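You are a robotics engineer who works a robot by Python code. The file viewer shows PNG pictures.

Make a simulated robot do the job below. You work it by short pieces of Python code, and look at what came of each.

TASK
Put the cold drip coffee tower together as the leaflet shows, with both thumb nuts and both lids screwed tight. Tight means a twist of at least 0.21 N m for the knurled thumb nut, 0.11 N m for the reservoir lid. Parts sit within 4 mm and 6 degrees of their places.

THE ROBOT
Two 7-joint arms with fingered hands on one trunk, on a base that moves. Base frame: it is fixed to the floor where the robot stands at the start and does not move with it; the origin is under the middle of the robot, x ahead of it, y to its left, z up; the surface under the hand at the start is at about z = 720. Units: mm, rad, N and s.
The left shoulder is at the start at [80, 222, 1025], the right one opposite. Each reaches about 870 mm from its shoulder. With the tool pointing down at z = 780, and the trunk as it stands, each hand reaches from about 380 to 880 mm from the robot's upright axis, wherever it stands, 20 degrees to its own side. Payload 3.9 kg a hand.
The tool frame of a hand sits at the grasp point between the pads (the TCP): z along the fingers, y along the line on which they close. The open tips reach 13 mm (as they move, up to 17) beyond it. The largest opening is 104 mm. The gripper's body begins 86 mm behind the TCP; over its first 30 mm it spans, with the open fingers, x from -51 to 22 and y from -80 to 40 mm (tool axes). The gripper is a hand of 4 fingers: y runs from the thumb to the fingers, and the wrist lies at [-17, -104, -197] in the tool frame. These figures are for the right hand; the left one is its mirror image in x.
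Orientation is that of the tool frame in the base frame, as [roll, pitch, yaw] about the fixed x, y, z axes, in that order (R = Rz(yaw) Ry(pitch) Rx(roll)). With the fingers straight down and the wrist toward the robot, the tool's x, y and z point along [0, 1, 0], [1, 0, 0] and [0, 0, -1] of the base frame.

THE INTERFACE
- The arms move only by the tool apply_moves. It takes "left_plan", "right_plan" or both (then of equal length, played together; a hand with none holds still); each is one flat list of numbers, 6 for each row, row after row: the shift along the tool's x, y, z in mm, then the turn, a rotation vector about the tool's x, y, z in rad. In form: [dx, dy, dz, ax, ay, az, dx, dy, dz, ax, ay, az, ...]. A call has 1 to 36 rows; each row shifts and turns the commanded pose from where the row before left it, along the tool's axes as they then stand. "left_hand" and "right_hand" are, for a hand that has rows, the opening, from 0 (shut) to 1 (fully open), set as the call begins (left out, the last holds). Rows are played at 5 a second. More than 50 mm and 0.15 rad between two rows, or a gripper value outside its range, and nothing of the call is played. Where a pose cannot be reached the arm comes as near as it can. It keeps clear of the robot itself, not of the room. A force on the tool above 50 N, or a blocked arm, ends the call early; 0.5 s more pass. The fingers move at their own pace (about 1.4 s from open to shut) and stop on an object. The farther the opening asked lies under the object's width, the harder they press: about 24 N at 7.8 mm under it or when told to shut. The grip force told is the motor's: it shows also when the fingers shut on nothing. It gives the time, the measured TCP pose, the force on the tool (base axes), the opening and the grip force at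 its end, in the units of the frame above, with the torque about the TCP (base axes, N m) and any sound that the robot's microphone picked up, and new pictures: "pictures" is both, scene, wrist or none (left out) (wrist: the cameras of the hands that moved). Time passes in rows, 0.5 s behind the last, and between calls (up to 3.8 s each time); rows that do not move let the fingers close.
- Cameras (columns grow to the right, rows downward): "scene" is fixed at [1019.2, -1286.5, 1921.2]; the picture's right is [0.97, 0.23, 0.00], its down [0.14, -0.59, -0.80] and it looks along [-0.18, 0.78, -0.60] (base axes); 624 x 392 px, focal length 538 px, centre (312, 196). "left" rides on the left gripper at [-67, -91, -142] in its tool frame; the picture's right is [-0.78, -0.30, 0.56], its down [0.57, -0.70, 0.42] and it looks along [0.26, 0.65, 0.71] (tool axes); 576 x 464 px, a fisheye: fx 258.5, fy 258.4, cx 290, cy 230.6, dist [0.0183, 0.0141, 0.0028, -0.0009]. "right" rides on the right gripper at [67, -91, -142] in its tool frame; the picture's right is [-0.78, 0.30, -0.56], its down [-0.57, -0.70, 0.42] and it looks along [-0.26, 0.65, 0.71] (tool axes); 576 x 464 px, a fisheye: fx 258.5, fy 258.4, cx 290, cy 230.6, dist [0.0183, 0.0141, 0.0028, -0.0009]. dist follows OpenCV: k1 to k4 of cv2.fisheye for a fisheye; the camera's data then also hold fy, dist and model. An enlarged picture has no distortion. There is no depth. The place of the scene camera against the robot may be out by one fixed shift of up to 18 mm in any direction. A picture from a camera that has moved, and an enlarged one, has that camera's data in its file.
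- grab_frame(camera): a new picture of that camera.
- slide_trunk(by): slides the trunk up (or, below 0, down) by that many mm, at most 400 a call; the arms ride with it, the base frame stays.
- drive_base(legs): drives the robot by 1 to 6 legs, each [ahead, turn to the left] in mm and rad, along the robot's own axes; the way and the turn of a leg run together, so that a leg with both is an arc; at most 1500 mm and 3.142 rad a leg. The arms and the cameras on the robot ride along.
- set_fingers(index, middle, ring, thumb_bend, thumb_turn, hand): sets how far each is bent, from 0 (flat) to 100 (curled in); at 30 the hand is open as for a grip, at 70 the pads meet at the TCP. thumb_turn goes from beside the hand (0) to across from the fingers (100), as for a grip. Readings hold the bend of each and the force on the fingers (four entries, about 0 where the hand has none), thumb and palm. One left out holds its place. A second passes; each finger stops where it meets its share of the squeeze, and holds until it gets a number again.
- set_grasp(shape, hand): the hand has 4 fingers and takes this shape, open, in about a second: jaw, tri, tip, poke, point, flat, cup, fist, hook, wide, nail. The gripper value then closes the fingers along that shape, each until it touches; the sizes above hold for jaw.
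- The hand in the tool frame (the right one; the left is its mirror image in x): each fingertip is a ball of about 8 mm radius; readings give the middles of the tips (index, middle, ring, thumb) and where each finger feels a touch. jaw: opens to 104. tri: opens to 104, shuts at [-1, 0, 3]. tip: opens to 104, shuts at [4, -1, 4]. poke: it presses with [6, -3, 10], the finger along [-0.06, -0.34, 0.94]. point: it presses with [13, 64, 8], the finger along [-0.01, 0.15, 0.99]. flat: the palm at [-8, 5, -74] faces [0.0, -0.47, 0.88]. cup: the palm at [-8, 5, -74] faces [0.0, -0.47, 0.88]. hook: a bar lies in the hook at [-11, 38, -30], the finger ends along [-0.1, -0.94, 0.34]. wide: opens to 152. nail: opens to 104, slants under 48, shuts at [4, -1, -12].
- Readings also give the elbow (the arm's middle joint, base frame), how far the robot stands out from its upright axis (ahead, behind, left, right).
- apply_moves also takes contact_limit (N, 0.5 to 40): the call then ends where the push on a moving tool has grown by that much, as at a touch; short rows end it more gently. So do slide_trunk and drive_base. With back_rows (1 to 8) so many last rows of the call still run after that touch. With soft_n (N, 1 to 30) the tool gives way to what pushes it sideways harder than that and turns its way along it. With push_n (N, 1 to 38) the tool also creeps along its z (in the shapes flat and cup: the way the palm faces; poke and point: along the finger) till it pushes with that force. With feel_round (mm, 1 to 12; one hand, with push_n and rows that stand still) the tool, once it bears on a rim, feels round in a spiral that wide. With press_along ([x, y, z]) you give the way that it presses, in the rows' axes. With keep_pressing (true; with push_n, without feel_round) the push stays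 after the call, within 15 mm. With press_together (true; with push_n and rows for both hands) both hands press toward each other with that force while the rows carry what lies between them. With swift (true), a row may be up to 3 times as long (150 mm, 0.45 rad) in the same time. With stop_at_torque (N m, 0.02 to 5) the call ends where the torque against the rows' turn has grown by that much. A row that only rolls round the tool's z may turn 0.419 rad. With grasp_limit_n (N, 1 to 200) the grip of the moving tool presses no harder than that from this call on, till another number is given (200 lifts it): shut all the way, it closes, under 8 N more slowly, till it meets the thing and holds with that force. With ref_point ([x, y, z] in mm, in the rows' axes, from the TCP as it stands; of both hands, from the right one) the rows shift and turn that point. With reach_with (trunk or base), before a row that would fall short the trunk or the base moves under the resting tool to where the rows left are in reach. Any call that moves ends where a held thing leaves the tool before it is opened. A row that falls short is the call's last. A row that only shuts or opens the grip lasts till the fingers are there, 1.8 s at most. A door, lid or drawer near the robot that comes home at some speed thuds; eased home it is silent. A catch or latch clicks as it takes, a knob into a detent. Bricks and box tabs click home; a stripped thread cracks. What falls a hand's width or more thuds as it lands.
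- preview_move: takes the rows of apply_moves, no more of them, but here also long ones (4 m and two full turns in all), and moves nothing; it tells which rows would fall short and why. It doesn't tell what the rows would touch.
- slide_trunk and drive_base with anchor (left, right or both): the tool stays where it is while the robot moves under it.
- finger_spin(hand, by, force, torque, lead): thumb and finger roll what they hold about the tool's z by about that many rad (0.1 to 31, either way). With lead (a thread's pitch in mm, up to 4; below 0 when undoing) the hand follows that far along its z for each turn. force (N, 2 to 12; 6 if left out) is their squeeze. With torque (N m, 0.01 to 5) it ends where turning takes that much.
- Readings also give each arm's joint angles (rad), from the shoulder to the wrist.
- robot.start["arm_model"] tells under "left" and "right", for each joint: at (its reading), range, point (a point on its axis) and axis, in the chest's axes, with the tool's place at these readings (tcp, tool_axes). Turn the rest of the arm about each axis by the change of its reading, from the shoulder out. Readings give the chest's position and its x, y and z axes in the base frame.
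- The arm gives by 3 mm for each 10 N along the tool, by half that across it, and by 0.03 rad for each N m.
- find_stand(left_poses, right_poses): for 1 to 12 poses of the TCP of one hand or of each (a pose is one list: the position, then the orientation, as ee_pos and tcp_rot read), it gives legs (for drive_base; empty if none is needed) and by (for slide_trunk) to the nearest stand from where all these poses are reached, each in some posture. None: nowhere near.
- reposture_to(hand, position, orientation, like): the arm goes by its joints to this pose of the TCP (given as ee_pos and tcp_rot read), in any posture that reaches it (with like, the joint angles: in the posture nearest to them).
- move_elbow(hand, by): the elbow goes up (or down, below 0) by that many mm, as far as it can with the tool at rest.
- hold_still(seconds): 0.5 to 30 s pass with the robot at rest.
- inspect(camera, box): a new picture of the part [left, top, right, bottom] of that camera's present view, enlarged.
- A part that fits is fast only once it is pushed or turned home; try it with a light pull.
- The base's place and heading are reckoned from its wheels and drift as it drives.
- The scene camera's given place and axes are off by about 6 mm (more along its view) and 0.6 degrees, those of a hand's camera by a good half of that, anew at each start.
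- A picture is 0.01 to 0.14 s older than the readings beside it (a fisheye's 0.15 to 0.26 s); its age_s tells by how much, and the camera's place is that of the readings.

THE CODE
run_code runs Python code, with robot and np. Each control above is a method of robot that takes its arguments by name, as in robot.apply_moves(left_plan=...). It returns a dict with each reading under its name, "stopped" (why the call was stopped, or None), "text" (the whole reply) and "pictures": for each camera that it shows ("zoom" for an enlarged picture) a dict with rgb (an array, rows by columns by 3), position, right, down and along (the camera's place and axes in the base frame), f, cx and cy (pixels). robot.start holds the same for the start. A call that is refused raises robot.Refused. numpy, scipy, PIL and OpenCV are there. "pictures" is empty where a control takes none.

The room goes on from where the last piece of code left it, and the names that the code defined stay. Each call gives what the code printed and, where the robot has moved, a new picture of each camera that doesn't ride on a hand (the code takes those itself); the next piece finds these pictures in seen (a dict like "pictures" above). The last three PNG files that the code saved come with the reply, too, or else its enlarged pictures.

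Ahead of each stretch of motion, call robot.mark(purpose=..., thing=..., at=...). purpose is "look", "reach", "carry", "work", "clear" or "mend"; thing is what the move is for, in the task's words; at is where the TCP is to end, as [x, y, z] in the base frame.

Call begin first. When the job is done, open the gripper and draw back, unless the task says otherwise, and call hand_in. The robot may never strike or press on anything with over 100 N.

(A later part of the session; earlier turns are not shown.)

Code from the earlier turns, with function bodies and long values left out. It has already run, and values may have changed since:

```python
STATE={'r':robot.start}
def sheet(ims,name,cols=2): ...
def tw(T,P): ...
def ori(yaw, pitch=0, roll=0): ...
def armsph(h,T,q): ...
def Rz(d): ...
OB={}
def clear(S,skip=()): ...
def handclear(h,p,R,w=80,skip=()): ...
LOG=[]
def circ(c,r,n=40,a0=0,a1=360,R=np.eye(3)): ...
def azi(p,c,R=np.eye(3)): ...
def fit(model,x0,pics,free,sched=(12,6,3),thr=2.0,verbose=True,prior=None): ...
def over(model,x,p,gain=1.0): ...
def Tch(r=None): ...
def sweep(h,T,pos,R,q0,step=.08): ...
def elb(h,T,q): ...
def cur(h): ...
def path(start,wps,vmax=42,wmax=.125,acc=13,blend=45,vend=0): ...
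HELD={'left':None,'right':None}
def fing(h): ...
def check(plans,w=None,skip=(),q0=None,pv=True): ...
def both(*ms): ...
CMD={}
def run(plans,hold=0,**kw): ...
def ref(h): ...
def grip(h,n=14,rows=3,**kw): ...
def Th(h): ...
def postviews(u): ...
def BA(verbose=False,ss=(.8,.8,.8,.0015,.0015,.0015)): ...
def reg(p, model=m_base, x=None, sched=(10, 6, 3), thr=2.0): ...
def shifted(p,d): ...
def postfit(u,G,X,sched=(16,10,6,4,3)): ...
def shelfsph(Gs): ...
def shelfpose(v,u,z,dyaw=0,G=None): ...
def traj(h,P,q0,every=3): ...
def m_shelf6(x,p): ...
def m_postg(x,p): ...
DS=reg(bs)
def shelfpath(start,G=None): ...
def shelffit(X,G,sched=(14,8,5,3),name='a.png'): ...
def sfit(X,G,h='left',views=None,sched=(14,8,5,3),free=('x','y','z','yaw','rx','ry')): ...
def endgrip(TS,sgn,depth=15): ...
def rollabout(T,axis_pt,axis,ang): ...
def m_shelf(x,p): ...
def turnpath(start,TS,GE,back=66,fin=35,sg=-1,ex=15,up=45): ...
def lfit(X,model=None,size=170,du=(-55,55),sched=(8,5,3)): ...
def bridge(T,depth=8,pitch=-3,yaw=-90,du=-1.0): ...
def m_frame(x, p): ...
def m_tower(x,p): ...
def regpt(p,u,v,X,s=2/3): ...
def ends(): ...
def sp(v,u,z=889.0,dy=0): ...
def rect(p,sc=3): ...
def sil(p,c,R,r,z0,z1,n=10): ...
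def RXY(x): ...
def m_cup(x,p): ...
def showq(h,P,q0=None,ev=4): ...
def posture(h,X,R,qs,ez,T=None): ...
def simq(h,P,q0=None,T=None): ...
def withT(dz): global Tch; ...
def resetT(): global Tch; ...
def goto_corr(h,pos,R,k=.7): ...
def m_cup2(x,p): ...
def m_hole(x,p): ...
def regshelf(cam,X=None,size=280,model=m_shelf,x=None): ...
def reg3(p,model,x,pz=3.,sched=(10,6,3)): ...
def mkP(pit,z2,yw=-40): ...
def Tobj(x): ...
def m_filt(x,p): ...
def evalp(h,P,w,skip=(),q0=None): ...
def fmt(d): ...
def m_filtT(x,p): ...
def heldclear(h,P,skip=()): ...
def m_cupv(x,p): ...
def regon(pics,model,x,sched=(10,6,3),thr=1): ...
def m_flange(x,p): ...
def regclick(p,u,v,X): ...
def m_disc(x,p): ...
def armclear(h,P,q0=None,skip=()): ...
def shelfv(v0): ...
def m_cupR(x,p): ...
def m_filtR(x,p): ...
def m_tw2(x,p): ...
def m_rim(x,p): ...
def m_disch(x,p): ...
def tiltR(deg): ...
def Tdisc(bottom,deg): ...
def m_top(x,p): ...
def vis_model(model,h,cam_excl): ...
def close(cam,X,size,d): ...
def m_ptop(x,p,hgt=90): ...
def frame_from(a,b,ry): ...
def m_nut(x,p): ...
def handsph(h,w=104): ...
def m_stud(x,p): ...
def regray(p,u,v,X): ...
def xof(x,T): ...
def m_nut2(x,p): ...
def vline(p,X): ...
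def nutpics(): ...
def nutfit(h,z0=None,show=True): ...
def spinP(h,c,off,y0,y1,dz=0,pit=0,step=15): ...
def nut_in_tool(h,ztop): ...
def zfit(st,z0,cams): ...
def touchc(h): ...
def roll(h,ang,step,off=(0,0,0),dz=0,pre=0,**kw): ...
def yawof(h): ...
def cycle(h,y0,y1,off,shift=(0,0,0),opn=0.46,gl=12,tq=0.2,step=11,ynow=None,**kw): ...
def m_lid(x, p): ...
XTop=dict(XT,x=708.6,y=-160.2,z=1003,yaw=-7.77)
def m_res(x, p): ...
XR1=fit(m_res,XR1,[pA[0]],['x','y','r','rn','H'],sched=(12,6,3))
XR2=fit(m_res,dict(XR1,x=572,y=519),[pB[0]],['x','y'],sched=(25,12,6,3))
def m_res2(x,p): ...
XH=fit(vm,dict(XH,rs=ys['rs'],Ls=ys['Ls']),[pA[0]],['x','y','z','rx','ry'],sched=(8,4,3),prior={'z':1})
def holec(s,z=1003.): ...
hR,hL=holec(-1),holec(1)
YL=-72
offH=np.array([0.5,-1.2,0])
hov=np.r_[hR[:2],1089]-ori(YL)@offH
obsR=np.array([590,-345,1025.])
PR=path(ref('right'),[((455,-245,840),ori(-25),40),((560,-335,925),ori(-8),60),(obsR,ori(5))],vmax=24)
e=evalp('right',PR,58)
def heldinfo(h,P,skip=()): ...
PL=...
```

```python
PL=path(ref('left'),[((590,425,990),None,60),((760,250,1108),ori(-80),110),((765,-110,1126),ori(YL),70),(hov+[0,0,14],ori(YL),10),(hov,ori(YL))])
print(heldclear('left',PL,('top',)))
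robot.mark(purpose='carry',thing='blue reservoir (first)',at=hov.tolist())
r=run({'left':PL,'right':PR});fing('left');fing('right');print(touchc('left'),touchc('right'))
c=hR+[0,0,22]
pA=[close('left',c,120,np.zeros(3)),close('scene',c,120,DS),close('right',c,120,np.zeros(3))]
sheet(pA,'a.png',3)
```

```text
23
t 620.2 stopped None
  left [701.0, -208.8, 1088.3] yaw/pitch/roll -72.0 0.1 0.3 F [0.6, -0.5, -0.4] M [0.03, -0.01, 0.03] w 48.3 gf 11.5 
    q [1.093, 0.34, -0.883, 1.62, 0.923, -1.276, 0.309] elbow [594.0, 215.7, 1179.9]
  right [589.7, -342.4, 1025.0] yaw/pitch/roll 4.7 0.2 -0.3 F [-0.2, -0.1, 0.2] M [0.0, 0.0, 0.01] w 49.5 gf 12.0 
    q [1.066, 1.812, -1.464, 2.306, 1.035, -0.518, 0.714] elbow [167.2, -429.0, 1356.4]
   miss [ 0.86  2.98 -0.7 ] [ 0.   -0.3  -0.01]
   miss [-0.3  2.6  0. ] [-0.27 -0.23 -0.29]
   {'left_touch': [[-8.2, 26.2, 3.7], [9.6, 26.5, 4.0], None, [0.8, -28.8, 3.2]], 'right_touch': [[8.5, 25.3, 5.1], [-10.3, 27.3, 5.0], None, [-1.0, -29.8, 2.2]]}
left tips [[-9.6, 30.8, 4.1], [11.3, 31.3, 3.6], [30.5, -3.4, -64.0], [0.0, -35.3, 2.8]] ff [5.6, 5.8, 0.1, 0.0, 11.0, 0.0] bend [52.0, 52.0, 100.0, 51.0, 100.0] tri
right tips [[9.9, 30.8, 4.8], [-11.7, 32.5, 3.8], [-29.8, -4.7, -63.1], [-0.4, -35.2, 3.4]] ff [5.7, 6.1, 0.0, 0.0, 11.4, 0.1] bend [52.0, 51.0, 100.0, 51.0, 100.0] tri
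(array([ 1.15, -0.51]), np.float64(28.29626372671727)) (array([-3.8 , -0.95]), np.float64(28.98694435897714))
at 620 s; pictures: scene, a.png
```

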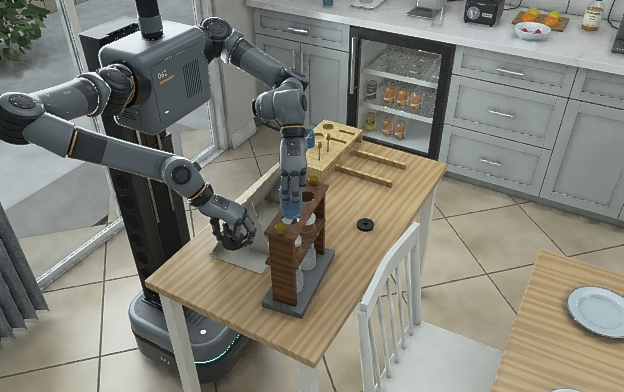

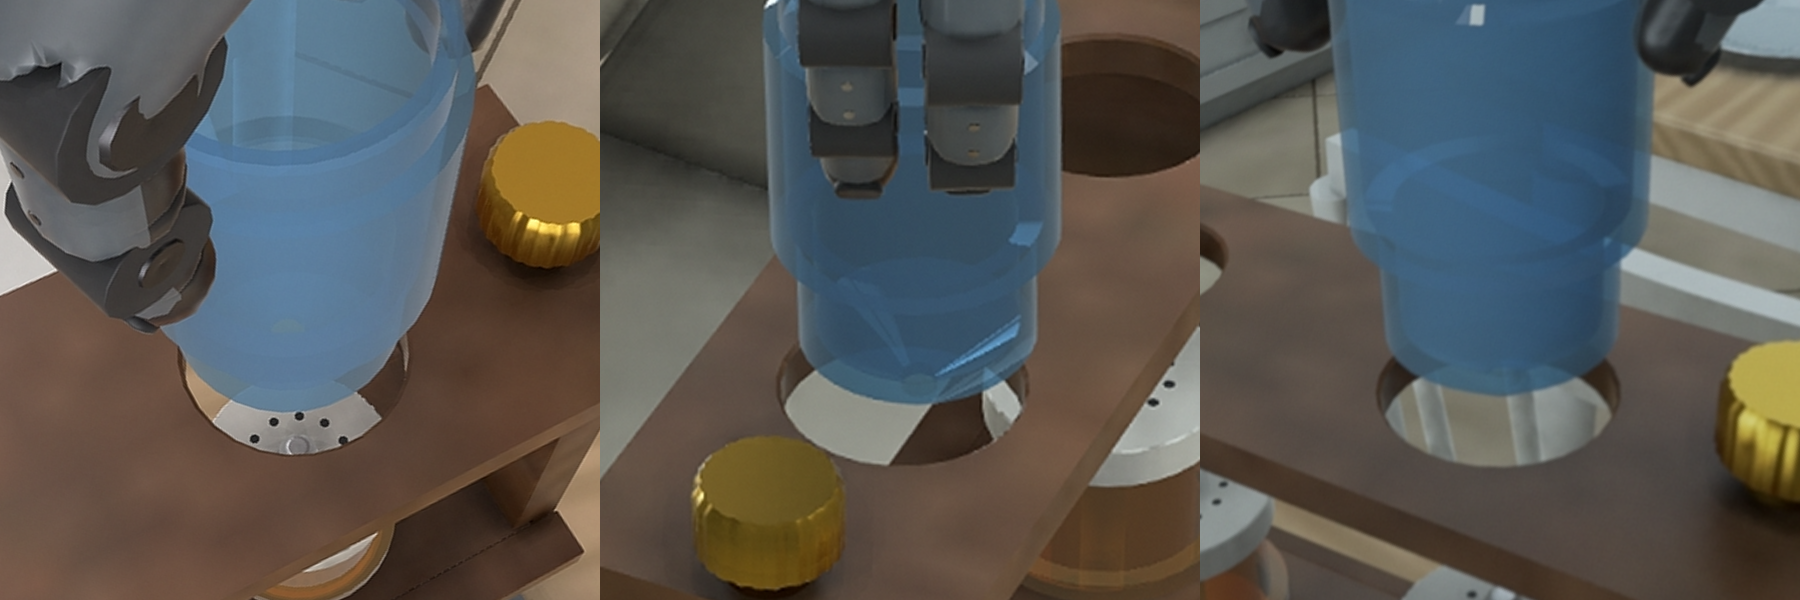

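```python
def m_th(x,p):
    c=np.array([x['x'],x['y'],x['z']]);a=azi(p,c,np.eye(3));return circ(c,x['r'],40,a-100,a+100)
def res_vs_hole(hc,zsh,cams=('left','scene','right')):
    c=hc+[0,0,22];pp=[close(cn,c,120,DS if cn=='scene' else np.zeros(3)) for cn in cams];xh=dict(x=hc[0],y=hc[1],z=1003,r=25.0);P=[]
    for p in pp:
        y=fit(vis_model(m_th,['left','right'],0),xh,[p],['x','y'],sched=(20,10,5),verbose=False);y=fit(m_th,y,[p],['x','y','r'],sched=(5,3))
        P.append(shifted(p,np.array([xh['x']-y['x'],xh['y']-y['y'],0])))
    t=cur('left')[0];x=dict(XH,x=t[0],y=t[1],z=zsh,rx=0,ry=0,ch=1.2)
    vm=vis_model(m_res2,['left','right'],-2)
    x=fit(vm,x,P,['x','y'],sched=(25,12,6),verbose=False);x=fit(vm,x,P,['x','y','z','rx','ry'],sched=(10,5,3))
    b=np.array([x['x'],x['y'],x['z']])-RXY(x)@[0,0,x['Ls']];print('bottom off',(b-hc).round(2))
    sheet([over(both((m_res2,x),(m_th,xh)),x,p) for p in P],'a.png',len(P));return x,b
xr_,b=res_vs_hole(hR,1041.5)
```

```text
{'x': 701.1, 'y': -209.85, 'r': 24.45} n [36] med 0.23
{'x': 701.54, 'y': -211.7, 'r': 24.7} n [40] med 0.35
{'x': 700.3, 'y': -210.1, 'r': 25.47} n [40] med 0.22
{'x': 702.36, 'y': -209.49, 'z': 1043.61, 'rx': -0.37, 'ry': -0.69} n [30, 58, 45] med 0.58
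bottom off [ 2.45  0.82 13.11]
at 620 s; pictures: a.png
```

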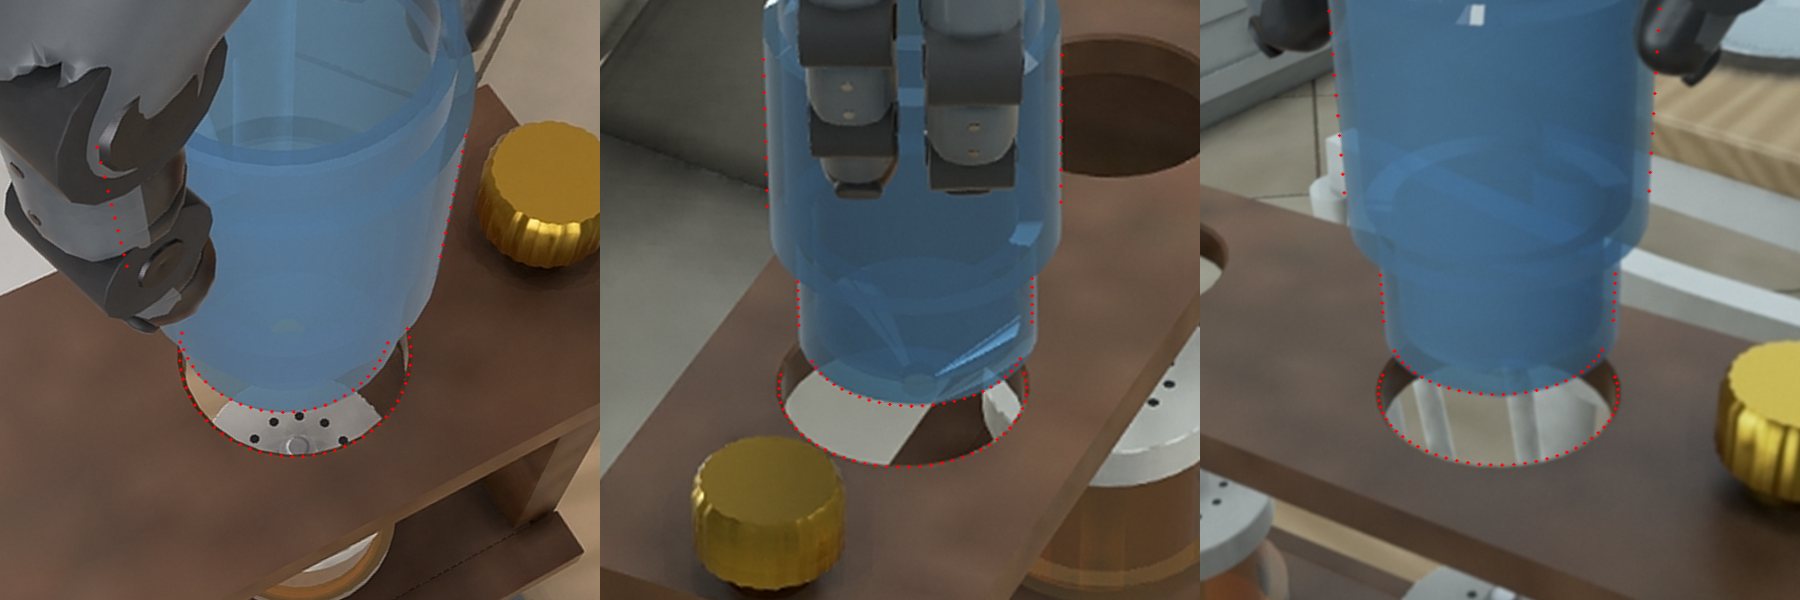

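```python
p,R=ref('left');p1=p+[-2.6,-0.4,0]
PL=path((p,R),[(p1+[0,0,-6],R,3),(p1+[0,0,-43.5],R)],vmax=5,acc=3)
robot.mark(purpose='carry',thing='blue reservoir (first)',at=PL[-1][0].tolist())
r=run({'left':PL},contact_limit=3.5);fing('left')
c=hR+[0,0,22]
pA=[close('left',c,120,np.zeros(3)),close('scene',c,120,DS),close('right',c,120,np.zeros(3))]
sheet(pA,'a.png',3)
```

```text
t 623.0 stopped stopped in row 10 (left hand): the force on the tool changed by as much as was asked; the commanded pose now lies on the row's line, as far along as the tool got
  left [697.4, -211.0, 1048.2] yaw/pitch/roll -72.0 -0.0 0.3 F [1.1, 0.5, 1.3] M [0.03, -0.03, -0.04] w 43.7 gf 11.7 
    q [1.035, 0.328, -0.932, 1.6, 0.869, -1.211, 0.302] elbow [589.0, 221.0, 1158.8]
   {'left_touch': [[-8.1, 25.5, 4.7], [10.3, 25.3, 4.5], None, [-0.5, -28.8, 3.2]], 'stopped in row 10 (left hand)': "the force on the tool changed by as much as was asked; the commanded pose now lies on the row's line, as far along as the tool got"}
left tips [[-9.1, 28.4, 3.5], [11.2, 30.3, 5.2], [30.5, -3.4, -64.0], [-0.9, -33.5, 2.7]] ff [5.7, 6.2, 0.0, 0.0, 10.8, 0.0] bend [53.0, 52.0, 100.0, 52.0, 99.0] tri
at 623 s; pictures: scene, a.png
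```

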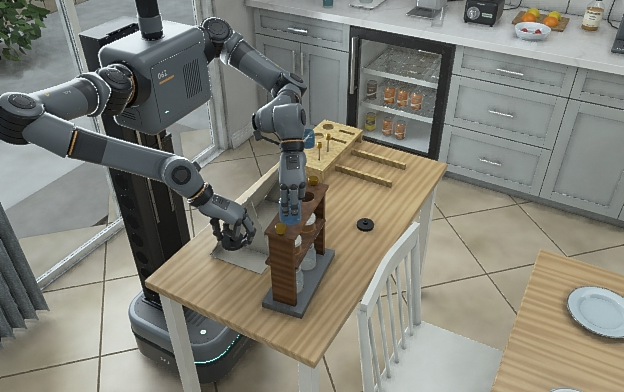

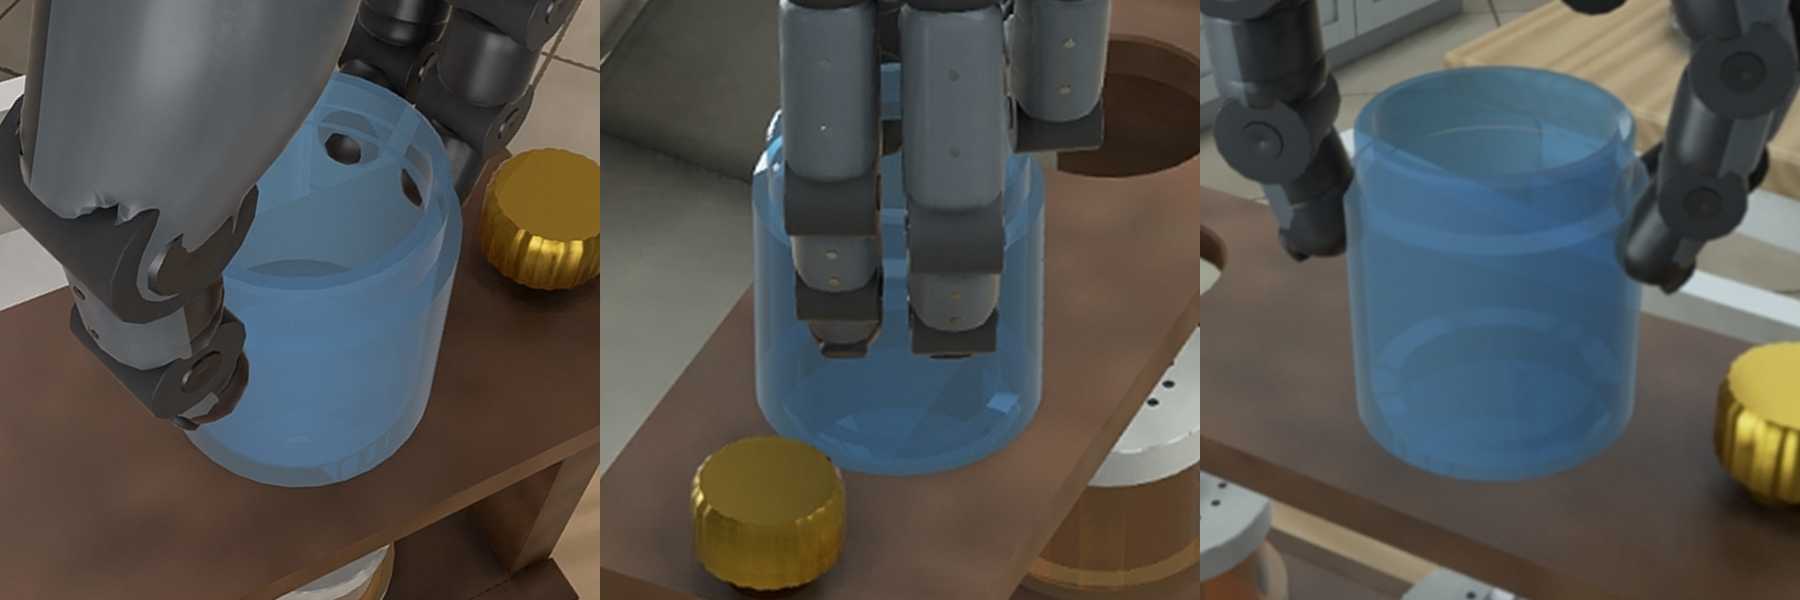

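```python
xs=fit(vis_model(m_res,['left','right'],0),dict(XR1,x=hR[0],y=hR[1],z=1003),pA,['x','y','z'],sched=(12,6,3))
HELD['left']=None;OB['resR']=(np.r_[hR[:2],1033.5],Rz(-8),(27,27,30.5))
g2=np.array([574.4,517.8,825.])
p,R=cur('left');CMD.pop('left',None)
PL=[(p,R)]+path((p,R),[(p+[0,0,52],R,18),((750,200,1078),ori(-82),120),((640,480,960),ori(-72),60),(g2+[-1.5,-1.5,62],ori(-70))])
e=evalp('left',PL[4:],78);print(len(PL),fmt(e),armclear('left',PL));print([handclear('left',p,R,76)[:2] for p,R in PL[:8]])
if e['lim']>.15 and e['cl']>12:
    robot.mark(purpose='reach',thing='blue reservoir (second)',at=PL[-1][0].tolist())
    r=run({'left':PL},left_hand=0.74)
    pB=[close('left',[574,518,815],130,np.zeros(3)),close('scene',[574,518,815],130,DS),close('right',hR+[0,0,30],120,np.zeros(3))]
    XR2=fit(vis_model(m_res,['left'],0),XR2,[pB[0]],['x','y'],sched=(15,8,4));y2=fit(vis_model(m_res,['left'],0),XR2,[pB[1]],['x','y'],sched=(15,8,4))
    sheet([over(m_res,XR2,pB[0]),over(m_res,y2,pB[1]),pB[2]],'a.png',3)
```

```text
{'x': 700.04, 'y': -209.64, 'z': 1002.37} n [46, 45, 54] med 0.67
26 J4 2.12 J6 1.28 dq 0.16 lim 0.37 cl 21 em 0.0009 q [-0.78  0.85  0.59  1.89  1.71 -1.32 -1.37] el [ 220.  531. 1160.] (127, 'sheet')
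[(2, 'resR'), (2, 'resR'), (7, 'resR'), (24, 'resR'), (21, 'resR'), (30, 'resR'), (57, 'nutL'), (54, 'nutL')]
t 629.6 stopped None
  left [575.1, 517.1, 886.0] yaw/pitch/roll -70.2 0.2 -0.2 F [1.0, 0.0, -1.4] M [-0.03, 0.05, -0.02] w 78.4 gf 0.0 
    q [-0.738, 0.808, 0.606, 1.881, 1.672, -1.381, -1.363] elbow [223.5, 524.0, 1143.1]
   miss [ 2.2  0.8 -1. ] [-0.27  0.15 -0.18]
{'x': 574.2, 'y': 516.88} n [70] med 0.21
{'x': 573.78, 'y': 517.03} n [58] med 0.37
at 630 s; pictures: scene, a.png
```

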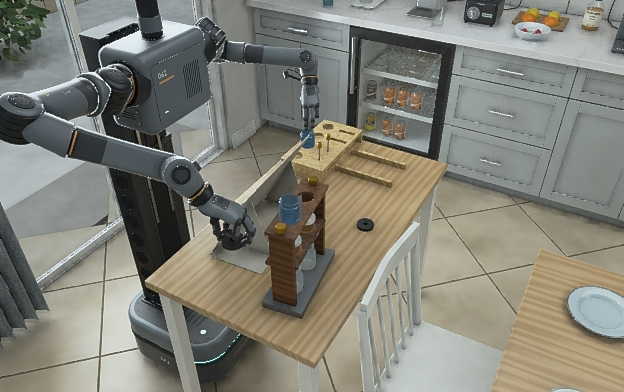

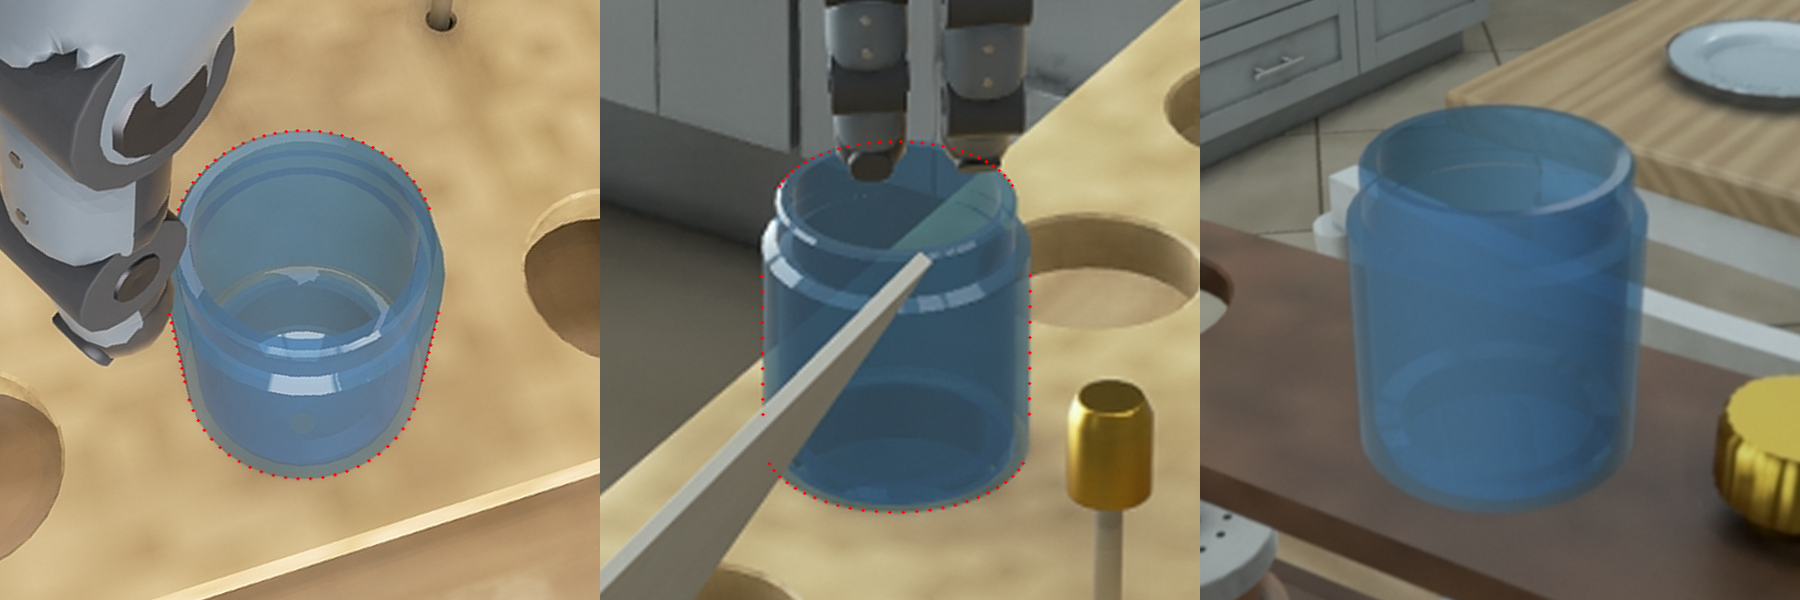

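```python
pN=[close('left',[637,421,820],110,np.zeros(3)),close('left',[661,492,820],110,np.zeros(3)),close('scene',[637,421,820],110,DS),close('scene',[661,492,820],110,DS)]
gl=(np.array([574-2.9,517-1.0,825.6]),ori(-70))
robot.mark(purpose='reach',thing='blue reservoir (second)',at=[574,517,825])
PL=path(ref('left'),[(gl[0]+[0,0,30],gl[1],10),gl],vmax=25,acc=9)
r=run({'left':PL})
pa=close('left',[574,517,815],110,np.zeros(3));y=fit(vis_model(m_res,['left'],0),XR2,[pa],['x','y'],sched=(12,6,3));d=tw(np.linalg.inv(Th('left')),[y['x'],y['y'],821])[0];print(d)
if np.linalg.norm(d[:2]+[1,0])<3.5:
    r=grip('left',12,1);print(touchc('left'))
sheet(pN,'a.png',2)
```

```text
t 631.2 stopped None
  left [572.5, 517.1, 825.1] yaw/pitch/roll -70.2 0.1 -0.2 F [0.3, 0.7, -0.9] M [-0.01, -0.02, 0.04] w 78.4 gf 0.0 
    q [-0.665, 0.768, 0.482, 1.751, 1.606, -1.318, -1.464] elbow [232.6, 514.8, 1122.9]
   miss [ 1.4  1.1 -0.5] [-0.16  0.18 -0.18]
{'x': 574.33, 'y': 518.06} n [45] med 0.25
[ 2.07 -0.29  4.09]
t 632.9 stopped None
  left [572.5, 517.2, 825.2] yaw/pitch/roll -70.2 0.1 -0.2 F [0.2, -0.4, 1.3] M [0.01, 0.01, 0.02] w 50.1 gf 12.5 
    q [-0.665, 0.768, 0.483, 1.752, 1.606, -1.316, -1.464] elbow [232.6, 514.8, 1122.9]
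   miss [ 1.4  1.2 -0.4] [-0.16  0.18 -0.18]
   {'left_mean force': [0.09, -0.12, 0.24], 'left_touch': [[-7.8, 26.3, 4.3], [9.8, 27.1, 4.5], None, [1.5, -27.7, 3.8]]}
left tips [[-9.4, 31.3, 3.2], [10.5, 33.1, 3.9], [30.1, -7.4, -55.9], [0.0, -35.0, 2.4]] ff [2.6, 3.8, 0.0, 0.0, 6.1, 0.0] bend [52.0, 51.0, 96.0, 50.0, 100.0] tri
(array([2.2 , 0.22]), np.float64(27.93086164538604))
at 633 s; pictures: scene, a.png
```

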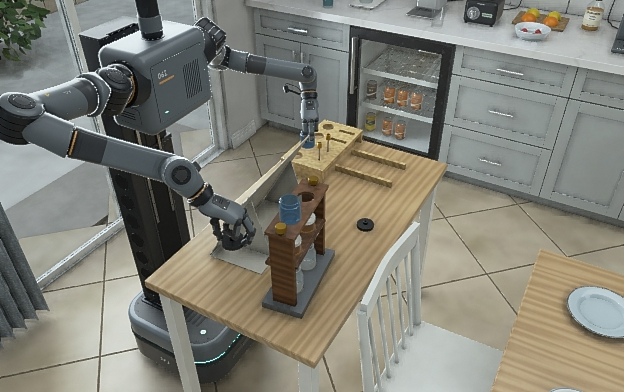

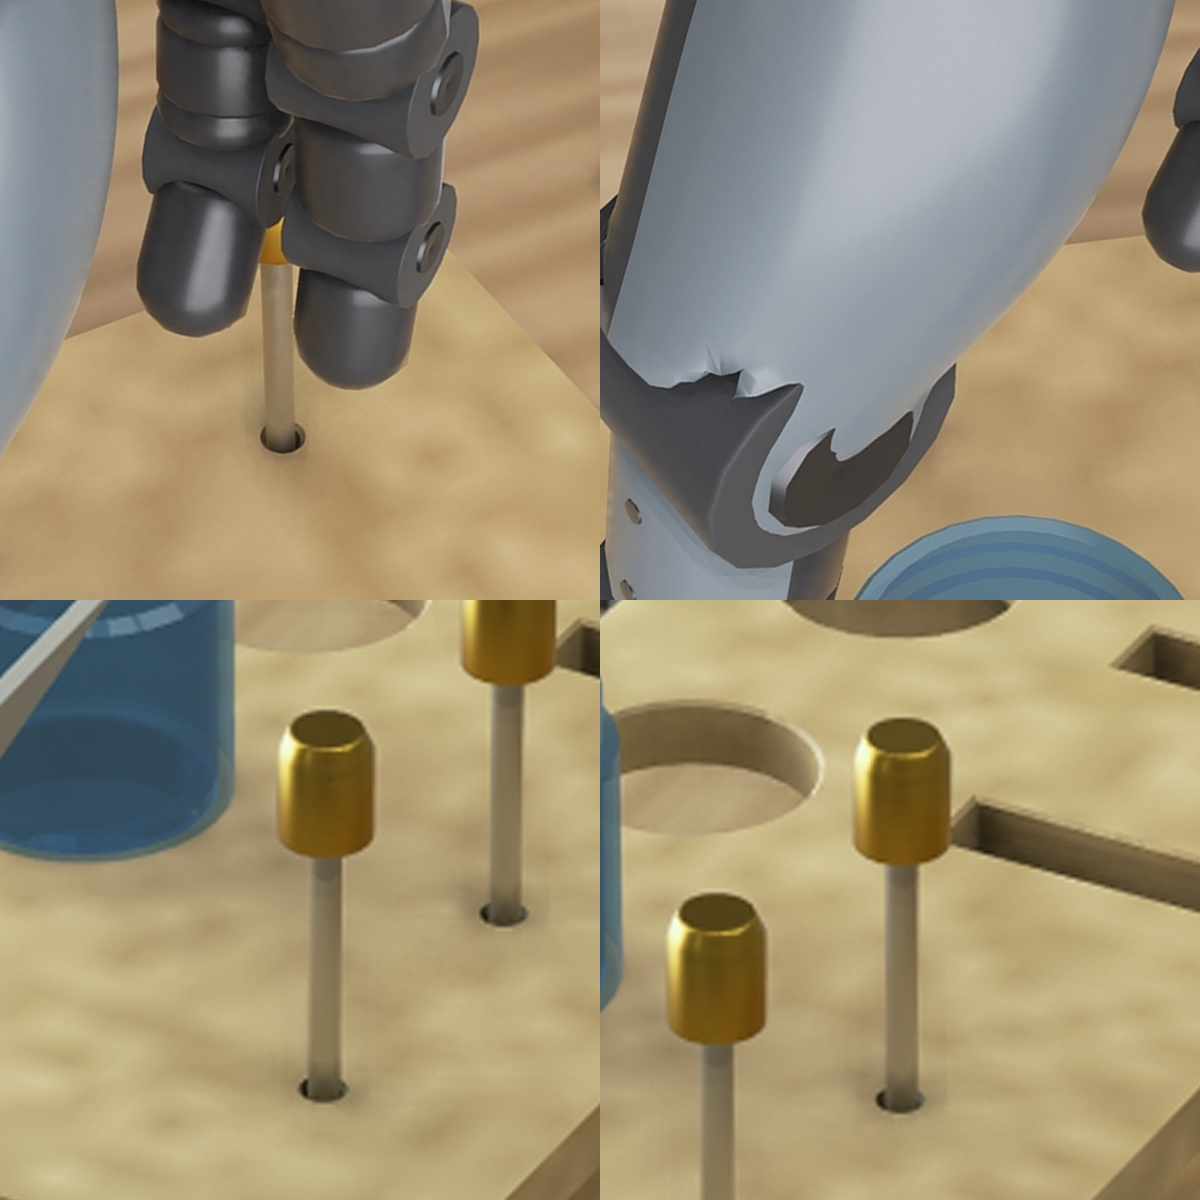

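```python
HELD['left']=[[0,0,-5,29],[0,0,25,30],[0,0,55,25]];OBres2=OB.pop('res2',None)
YL=-66;offH=np.array([2.2,-0.3,0]);hov=np.r_[hL[:2],1088]-ori(YL)@offH+[-1.8,-2.2,0]
p,R=ref('left')
PL=path((p,R),[(p+[0,0,70],R,22),((610,500,990),None,50),((768,250,1108),ori(-76),110),((775,-50,1122),ori(YL),60),(hov+[0,0,16],ori(YL),10),(hov,ori(YL))],acc=10)
e=evalp('left',PL,58);print(len(PL),fmt(e));hi=heldinfo('left',PL,('top','rack'));print(hi)
if e['lim']>.15 and e['cl']>12 and min(x[1] for x in hi)>15:
    robot.mark(purpose='carry',thing='blue reservoir (second)',at=hov.tolist())
    r=run({'left':PL});fing('left');print(touchc('left'))
    xr_,b=res_vs_hole(hL,1042.5)
```

```text
26 J4 2.1 J6 1.22 dq 0.2 lim 0.39 cl 29 em 0.0007 q [ 1.    0.67 -0.89  1.93  0.99 -1.25  0.43] el [ 600.  318. 1187.]
[(1, 53, 'n2'), (2, 53, 'n2'), (3, 53, 'n2'), (4, 52, 'n2'), (5, 46, 'n2'), (6, 57, 'n2'), (7, 73, 'n2'), (8, 84, 'n1'), (9, 103, 'n1'), (10, 99, 'sheet'), (11, 79, 'sheet'), (12, 71, 'sheet'), (13, 76, 'sheet'), (14, 91, 'sheet'), (15, 109, 'sheet'), (16, 123, 'sheet'), (17, 124, 'nutL'), (18, 87, 'nutL'), (19, 53, 'nutL'), (20, 30, 'nutL'), (21, 19, 'nutL'), (22, 12, 'nutL'), (23, 18, 'nutL'), (24, 26, 'nutL'), (25, 25, 'nutL'), (26, 24, 'nutL')]
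at 633 s; pictures: none, as the robot has not moved
```

```python
PL=path((p,R),[(p+[0,0,70],R,22),((610,500,990),None,50),((768,250,1110),ori(-76),110),((778,-75,1128),ori(YL),55),(hov+[0,0,18],ori(YL),10),(hov,ori(YL))],acc=10)
hi=heldinfo('left',PL,('top','rack'));print(min(x[1] for x in hi))
if min(x[1] for x in hi)>15:
    robot.mark(purpose='carry',thing='blue reservoir (second)',at=hov.tolist())
    r=run({'left':PL});fing('left');print(touchc('left'))
    xr_,b=res_vs_hole(hL,1042.5)
```

```text
23
t 638.6 stopped None
  left [714.1, -112.3, 1086.4] yaw/pitch/roll -66.2 0.1 -0.1 F [-0.2, 1.3, 0.1] M [0.04, 0.0, 0.03] w 48.6 gf 12.2 
    q [0.974, 0.646, -0.859, 1.916, 0.972, -1.272, 0.41] elbow [599.4, 314.4, 1179.8]
   miss [ 1.63 -1.22 -1.6 ] [-0.11  0.02 -0.16]
   {'left_touch': [[-8.3, 25.4, 4.1], [9.6, 26.1, 4.2], None, [1.1, -27.8, 2.3]]}
left tips [[-9.6, 31.4, 4.3], [10.8, 31.4, 4.3], [29.6, -5.8, -64.0], [0.4, -34.3, 3.1]] ff [5.3, 6.4, 0.0, 0.1, 11.4, 0.1] bend [52.0, 52.0, 100.0, 51.0, 100.0] tri
(array([ 1.67, -0.27]), np.float64(27.53657476067583))
{'x': 716.66, 'y': -107.26, 'r': 24.53} n [37] med 0.26
{'x': 717.34, 'y': -108.99, 'r': 24.59} n [33] med 0.29
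{'x': 715.77, 'y': -107.9, 'r': 25.46} n [40] med 0.36
{'x': 716.45, 'y': -110.81, 'z': 1041.01, 'rx': -0.23, 'ry': 0.8} n [30, 57, 49] med 0.64
bottom off [-0.09 -3.2  10.51]
at 639 s; pictures: scene, a.png
```

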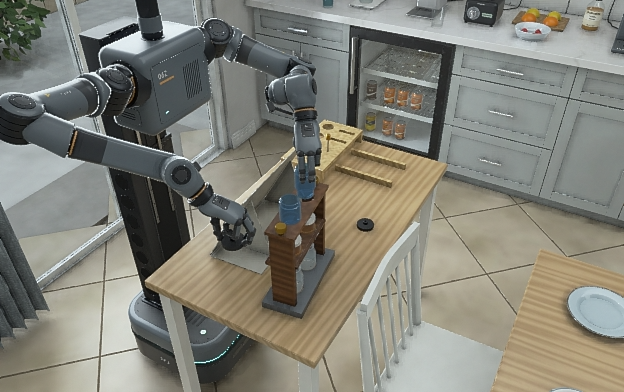

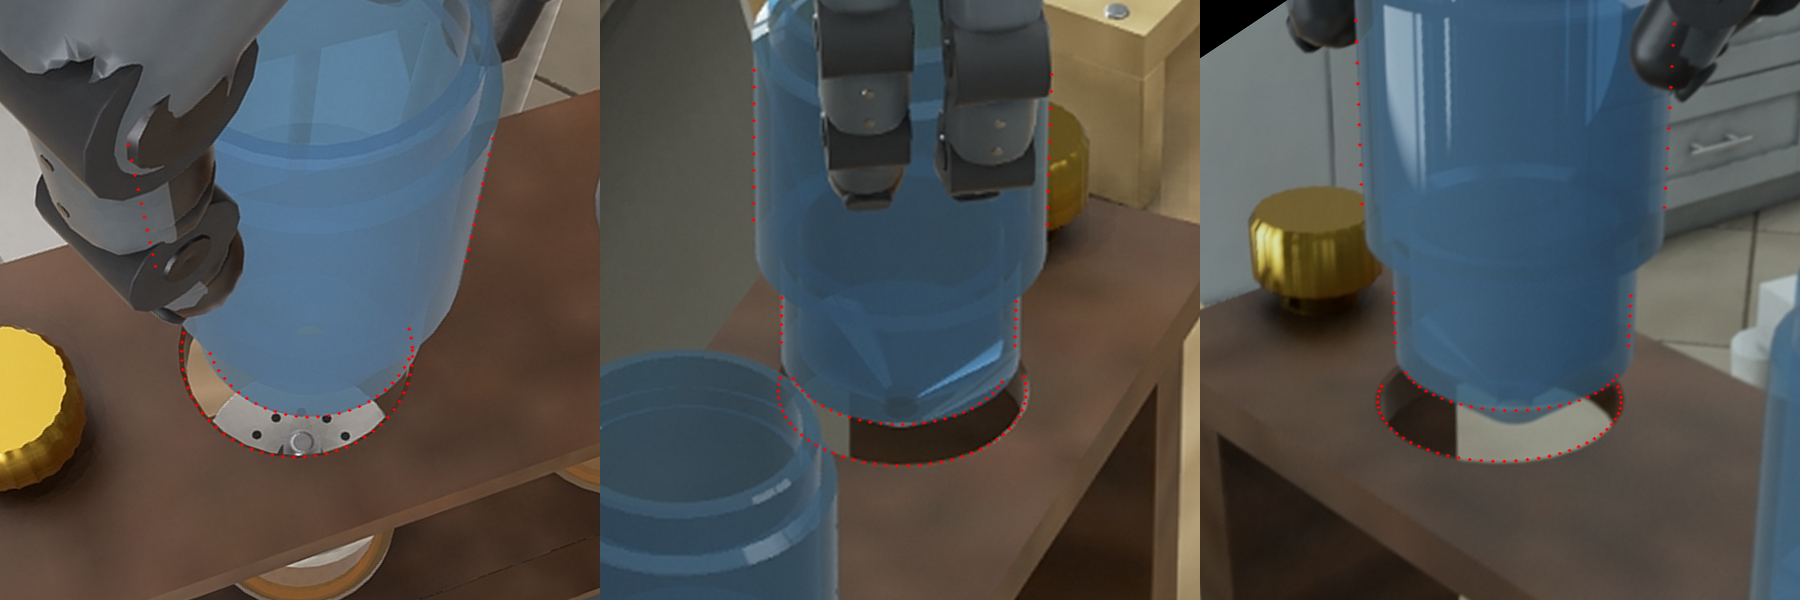

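```python
p,R=ref('left');p1=p+[0.1,3.2,0]
PL=path((p,R),[(p1+[0,0,-4],R,2),(p1+[0,0,-41.5],R)],vmax=5,acc=3)
robot.mark(purpose='carry',thing='blue reservoir (second)',at=PL[-1][0].tolist())
r=run({'left':PL},contact_limit=3.5);fing('left')
c=hL+[0,0,22]
pA=[close('left',c,120,np.zeros(3)),close('scene',c,120,DS),close('right',c,120,np.zeros(3))]
xs=fit(vis_model(m_res,['left','right'],0),dict(XR1,x=hL[0],y=hL[1],z=1003),pA,['x','y','z'],sched=(12,6,3))
sheet([over(m_res,xs,p) for p in pA],'a.png',3)
```

```text
t 641.3 stopped stopped in row 10 (left hand): the force on the tool changed by as much as was asked; the commanded pose now lies on the row's line, as far along as the tool got
  left [713.9, -108.8, 1047.7] yaw/pitch/roll -66.2 0.2 -0.1 F [0.8, -2.2, 1.7] M [-0.07, -0.06, -0.03] w 40.9 gf 12.0 
    q [0.906, 0.649, -0.899, 1.916, 0.908, -1.21, 0.4] elbow [588.7, 323.7, 1157.8]
   {'left_touch': [[-7.8, 24.3, 4.8], [11.2, 26.6, 3.8], None, [0.9, -27.9, 2.6]], 'stopped in row 10 (left hand)': "the force on the tool changed by as much as was asked; the commanded pose now lies on the row's line, as far along as the tool got"}
left tips [[-9.5, 27.8, 4.0], [11.1, 30.4, 4.2], [30.5, -4.4, -64.3], [0.2, -30.3, 3.3]] ff [4.9, 7.3, 0.0, 0.0, 10.6, 0.1] bend [54.0, 53.0, 100.0, 55.0, 100.0] tri
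{'x': 715.54, 'y': -106.62, 'z': 1003.39} n [48, 24, 66] med 0.65
at 641 s; pictures: scene, a.png
```

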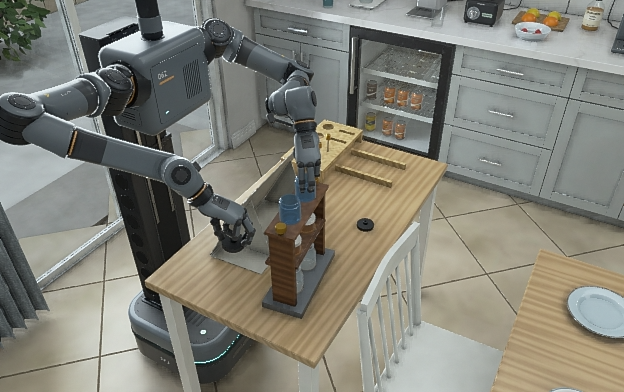

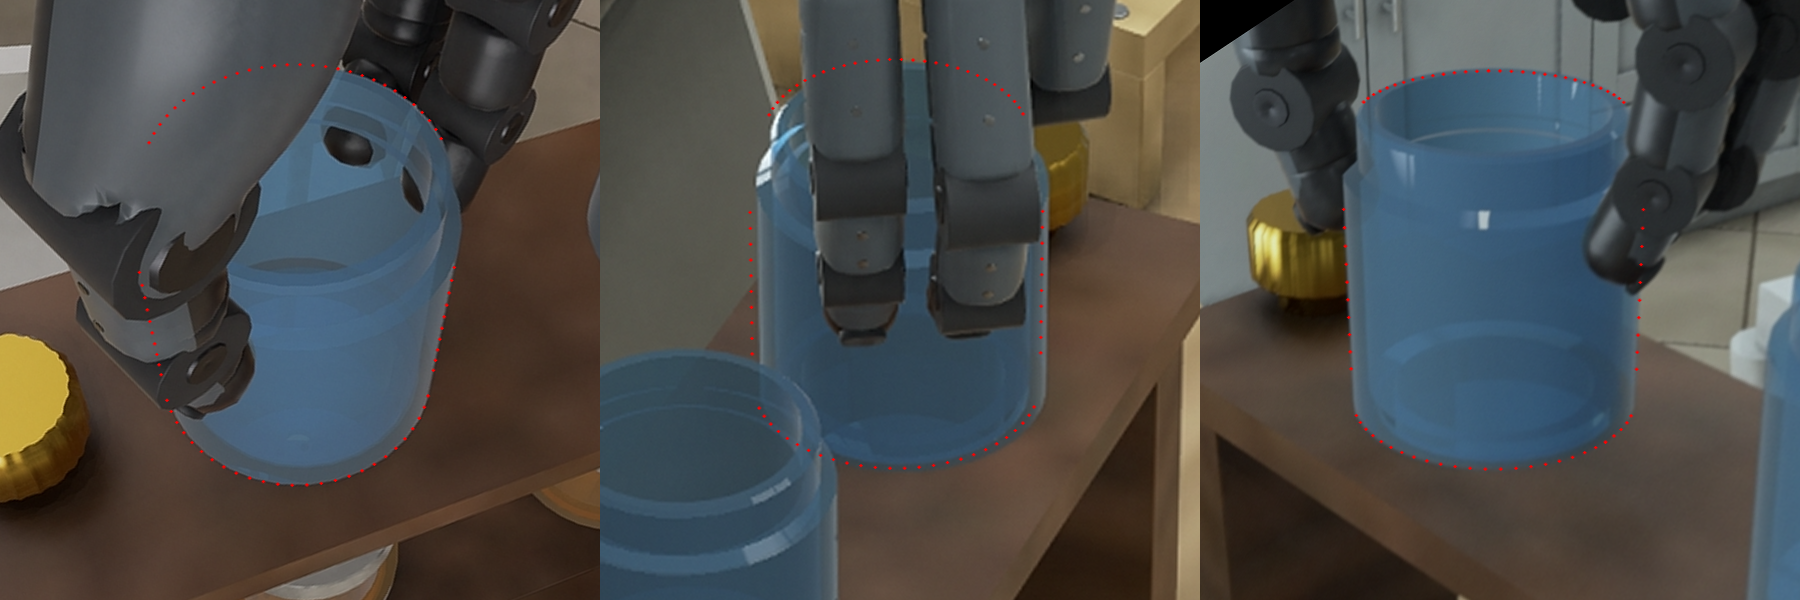

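```python
HELD['left']=None;OB['resL']=(np.r_[hL[:2],1033.5],Rz(-8),(27,27,30.5))
l1=np.array([865.6,135.5,733.6])
p,R=cur('left');CMD.pop('left',None)
for yw in(-70,-90):
    PL=[(p,R)]+path((p,R),[(p+[0,0,50],R,18),((800,10,1085),ori((yw-66)/2),60),((860,125,900),ori(yw),80),(l1+[-1.5,-1,45],ori(yw))])
    e=evalp('left',PL[4:]+[(l1,ori(yw))],80,skip=('lid1',));print(len(PL),fmt(e),armclear('left',PL+[(l1,ori(yw))]));print([handclear('left',p_,R_,78)[:2] for p_,R_ in PL[:10]])
showq('left',PL,None,3)
```

```text
18 J4 1.93 J6 0.77 dq 0.27 lim 0.58 cl 20 em 0.0005 q [ 0.68  0.54 -0.75  0.81  1.52 -0.77 -1.03] el [ 548.  325. 1100.] (7, 'sheet')
[(0, 'resL'), (1, 'resL'), (5, 'resL'), (21, 'resL'), (20, 'resL'), (30, 'resL'), (56, 'resL'), (62, 'top'), (65, 'top'), (82, 'top')]
18 J4 1.91 J6 1.06 dq 0.6 lim 0.09 cl 19 em 0.0549 q [ 0.97  0.3  -0.6   0.13  1.63 -1.06 -1.73] el [ 583.  226. 1148.] (36, 'sheet')
[(0, 'resL'), (1, 'resL'), (5, 'resL'), (21, 'resL'), (19, 'resL'), (26, 'resL'), (50, 'resL'), (56, 'top'), (56, 'top'), (71, 'top')]
     3 [ 714. -109. 1076.] [ 0.95  0.65 -0.87  1.93  0.95 -1.26  0.41] [ 595.  319. 1172.]
     6 [ 770.  -31. 1089.] [ 0.91  0.82 -0.72  1.87  1.25 -1.23  0.03] [ 589.  369. 1190.]
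     9 [ 820.   48. 1024.] [ 0.79  0.9  -0.66  1.68  1.45 -1.18 -0.43] [ 571.  398. 1179.]
     12 [850. 106. 925.] [ 0.73  0.84 -0.67  1.39  1.55 -1.14 -0.86] [ 562.  392. 1155.]
     15 [863. 131. 821.] [ 0.74  0.66 -0.71  0.99  1.59 -1.09 -1.2 ] [ 564.  349. 1130.]
     18 [864. 134. 779.] [ 0.79  0.54 -0.7   0.73  1.62 -1.07 -1.38] [ 570.  312. 1125.]
at 641 s; pictures: none, as the robot has not moved
```

```python
T=Tch();print(T[:3,3],STATE['r']['trunk travel left (down, up)'])
qq=np.array([0.68,0.54,-0.75,0.81,1.52,-0.77,-1.03])
for yw in(-50,-65,-75,-82):
    S=[q for q in sweep('left',T,l1,ori(yw),qq)]
    print('yaw',yw)
    for q in S[::max(1,len(S)//9)]: print('    ',q.round(2),elb('left',T,q).round(),clear(armsph('left',T,q))[:2])
for e in LOG:
    if 'left_ee_pos' in e and e['left_ee_pos'][2]<760 and e['left_ee_pos'][0]>750 and e['left_ee_pos'][1]<300: print(e['t'],e['left_ee_pos'],e['left_joint angles'],e['left_elbow'],e['chest position'])
print(OB['sheet'])
```

```text
[ 186.2   87.6 1280.2] [-733.0, 207.0]
yaw -50
     [ 1.19  0.66 -2.03  0.94  2.81 -0.15 -0.98] [ 610.  303. 1205.] (42, 'sheet')
     [ 1.14  0.72 -1.95  1.06  2.22 -0.08 -0.47] [ 605.  321. 1199.] (40, 'sheet')
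     [ 1.04  0.76 -1.84  1.11  1.62 -0.08  0.01] [ 595.  343. 1183.] (35, 'sheet')
     [ 0.74  0.75 -1.26  1.1   1.31 -0.35 -0.13] [ 557.  368. 1129.] (15, 'sheet')
     [ 0.51  0.56 -0.69  1.06  1.03 -0.62 -0.37] [ 514.  350. 1072.] (-12, 'sheet')
     [ 0.43  0.25 -0.14  1.    0.7  -0.85 -0.65] [ 484.  290. 1039.] (-42, 'sheet')
     [ 0.53 -0.03  0.41  0.93  0.34 -0.97 -0.95] [ 481.  219. 1044.] (-40, 'sheet')
     [ 0.76 -0.19  1.    0.86 -0.03 -1.   -1.22] [ 502.  168. 1077.] (-23, 'sheet')
     [ 1.02 -0.19  1.61  0.78 -0.39 -0.94 -1.46] [ 534.  148. 1121.] (2, 'sheet')
     [ 1.22 -0.06  2.21  0.71 -0.8  -0.82 -1.64] [ 567.  157. 1162.] (24, 'sheet')
yaw -65
     [ 1.1   0.63 -1.83  0.73  2.79 -0.45 -1.32] [ 601.  300. 1181.] (43, 'sheet')
     [ 0.96  0.69 -1.51  0.85  2.25 -0.45 -1.04] [ 588.  329. 1162.] (37, 'sheet')
     [ 0.76  0.67 -1.1   0.91  1.74 -0.57 -0.87] [ 563.  344. 1125.] (22, 'sheet')
     [ 0.6   0.51 -0.61  0.89  1.31 -0.77 -0.89] [ 532.  328. 1084.] (-1, 'sheet')
     [ 0.55  0.28 -0.12  0.84  0.91 -0.96 -1.03] [ 513.  284. 1060.] (-29, 'sheet')
     [ 0.63  0.07  0.38  0.76  0.51 -1.07 -1.22] [ 513.  233. 1064.] (-31, 'sheet')
     [ 0.79 -0.04  0.91  0.67  0.12 -1.09 -1.42] [ 529.  197. 1088.] (-13, 'sheet')
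     [ 0.97 -0.05  1.44  0.58 -0.28 -1.05 -1.58] [ 551.  185. 1119.] (8, 'sheet')
     [ 1.11  0.02  1.97  0.49 -0.71 -0.96 -1.69] [ 571.  191. 1145.] (25, 'sheet')
     [ 1.19  0.13  2.48  0.42 -1.18 -0.86 -1.74] [ 584.  205. 1160.] (34, 'sheet')
yaw -75
     [ 1.06  0.51 -1.74  0.47  2.77 -0.7  -1.52] [ 593.  273. 1160.] (39, 'sheet')
     [ 0.98  0.57 -1.47  0.58  2.42 -0.68 -1.39] [ 589.  294. 1154.] (37, 'sheet')
     [ 0.88  0.59 -1.19  0.66  2.08 -0.71 -1.27] [ 579.  309. 1138.] (29, 'sheet')
     [ 0.77  0.55 -0.89  0.7   1.74 -0.79 -1.21] [ 564.  312. 1117.] (17, 'sheet')
     [ 0.7   0.45 -0.56  0.69  1.43 -0.9  -1.21] [ 550.  301. 1098.] (2, 'sheet')
     [ 0.67  0.33 -0.23  0.66  1.13 -1.   -1.26] [ 541.  280. 1086.] (-10, 'sheet')
     [ 0.69  0.22  0.1   0.6   0.83 -1.07 -1.35] [ 540.  255. 1085.] (-12, 'sheet')
     [ 0.77  0.13  0.45  0.52  0.54 -1.11 -1.45] [ 546.  234. 1095.] (-5, 'sheet')
     [ 0.86  0.1   0.79  0.43  0.26 -1.1  -1.55] [ 557.  222. 1112.] (7, 'sheet')
     [ 0.95  0.11  1.13  0.31 -0.03 -1.06 -1.62] [ 570.  224. 1129.] (19, 'sheet')
     [ 1.01  0.18  1.45  0.16 -0.33 -0.98 -1.64] [ 582.  241. 1143.] (28, 'sheet')
yaw -82
113.2 [761.6, 208.3, 733.4] [0.447, 0.855, -0.625, 1.344, 1.637, -1.243, -1.473] [508.5, 430.4, 1054.9] [186.2, 87.5, 1219.1]
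114.2 [757.8, 205.1, 752.0] [0.431, 0.892, -0.607, 1.421, 1.641, -1.253, -1.424] [503.5, 438.8, 1057.9] [186.3, 87.5, 1219.1]
255.1 [801.0, 41.0, 733.2] [0.876, 0.564, -1.246, 0.93, 1.906, -0.719, -1.197] [576.3, 302.6, 1128.9] [185.7, 88.5, 1276.5]
257.4 [800.8, 40.4, 736.6] [0.88, 0.576, -1.25, 0.951, 1.901, -0.717, -1.183] [579.1, 306.1, 1129.9] [186.4, 88.6, 1276.2]
259.5 [800.7, 40.5, 736.6] [0.88, 0.576, -1.25, 0.951, 1.902, -0.717, -1.183] [579.1, 306.1, 1129.9] [186.4, 88.6, 1276.2]
(array([532.7 ,  68.07, 853.1 ]), array([[ 0.48,  0.27, -0.84],
       [-0.13,  0.96,  0.23],
       [ 0.87,  0.  ,  0.5 ]]), (np.float64(152.39929749725988), np.float64(210.2462772587194), 3))
at 641 s; pictures: none, as the robot has not moved
```

```python
yw=-66
PL=[(p,R)]+path((p,R),[(p+[0,0,50],R,18),((800,10,1085),ori(yw),60),((860,125,920),ori(yw),80),(l1+[-1.5,-1,62],ori(yw))])
Q,em=simq('left',PL);print([clear(armsph('left',T,q))[0] for q in Q]);print(Q[-1],elb('left',T,Q[-1]))
for ez in(1150,1170,1190):
    q1=posture('left',*PL[-1],Q[-1],ez);Pd=path(PL[-1],[(l1,ori(yw))],vmax=20);Qd,_=simq('left',Pd,q1);print(ez,q1.round(2),Qd[-1].round(2),elb('left',T,Qd[-1]).round(),armclear('left',Pd,q1))
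```

```text
[142, 144, 150, 161, 174, 181, 183, 176, 161, 146, 128, 109, 87, 67, 53, 44, 41]
[ 0.6   0.73 -0.76  1.2   1.36 -0.78 -0.66] [ 537.1   380.33 1110.45]
1150 [ 0.75  0.85 -1.08  1.21  1.6  -0.61 -0.63] [ 0.74  0.65 -1.03  0.89  1.7  -0.61 -0.9 ] [ 560.  342. 1120.] (20, 'sheet')
1170 [ 0.84  0.88 -1.24  1.21  1.72 -0.54 -0.64] [ 0.79  0.67 -1.15  0.89  1.83 -0.57 -0.92] [ 567.  341. 1131.] (25, 'sheet')
1190 [ 1.32 -0.09  2.12  0.83 -0.82 -1.11 -1.79] [ 1.12  0.06  2.07  0.45 -0.81 -0.95 -1.7 ] [ 575.  198. 1148.] (28, 'sheet')
at 641 s; pictures: none, as the robot has not moved
```

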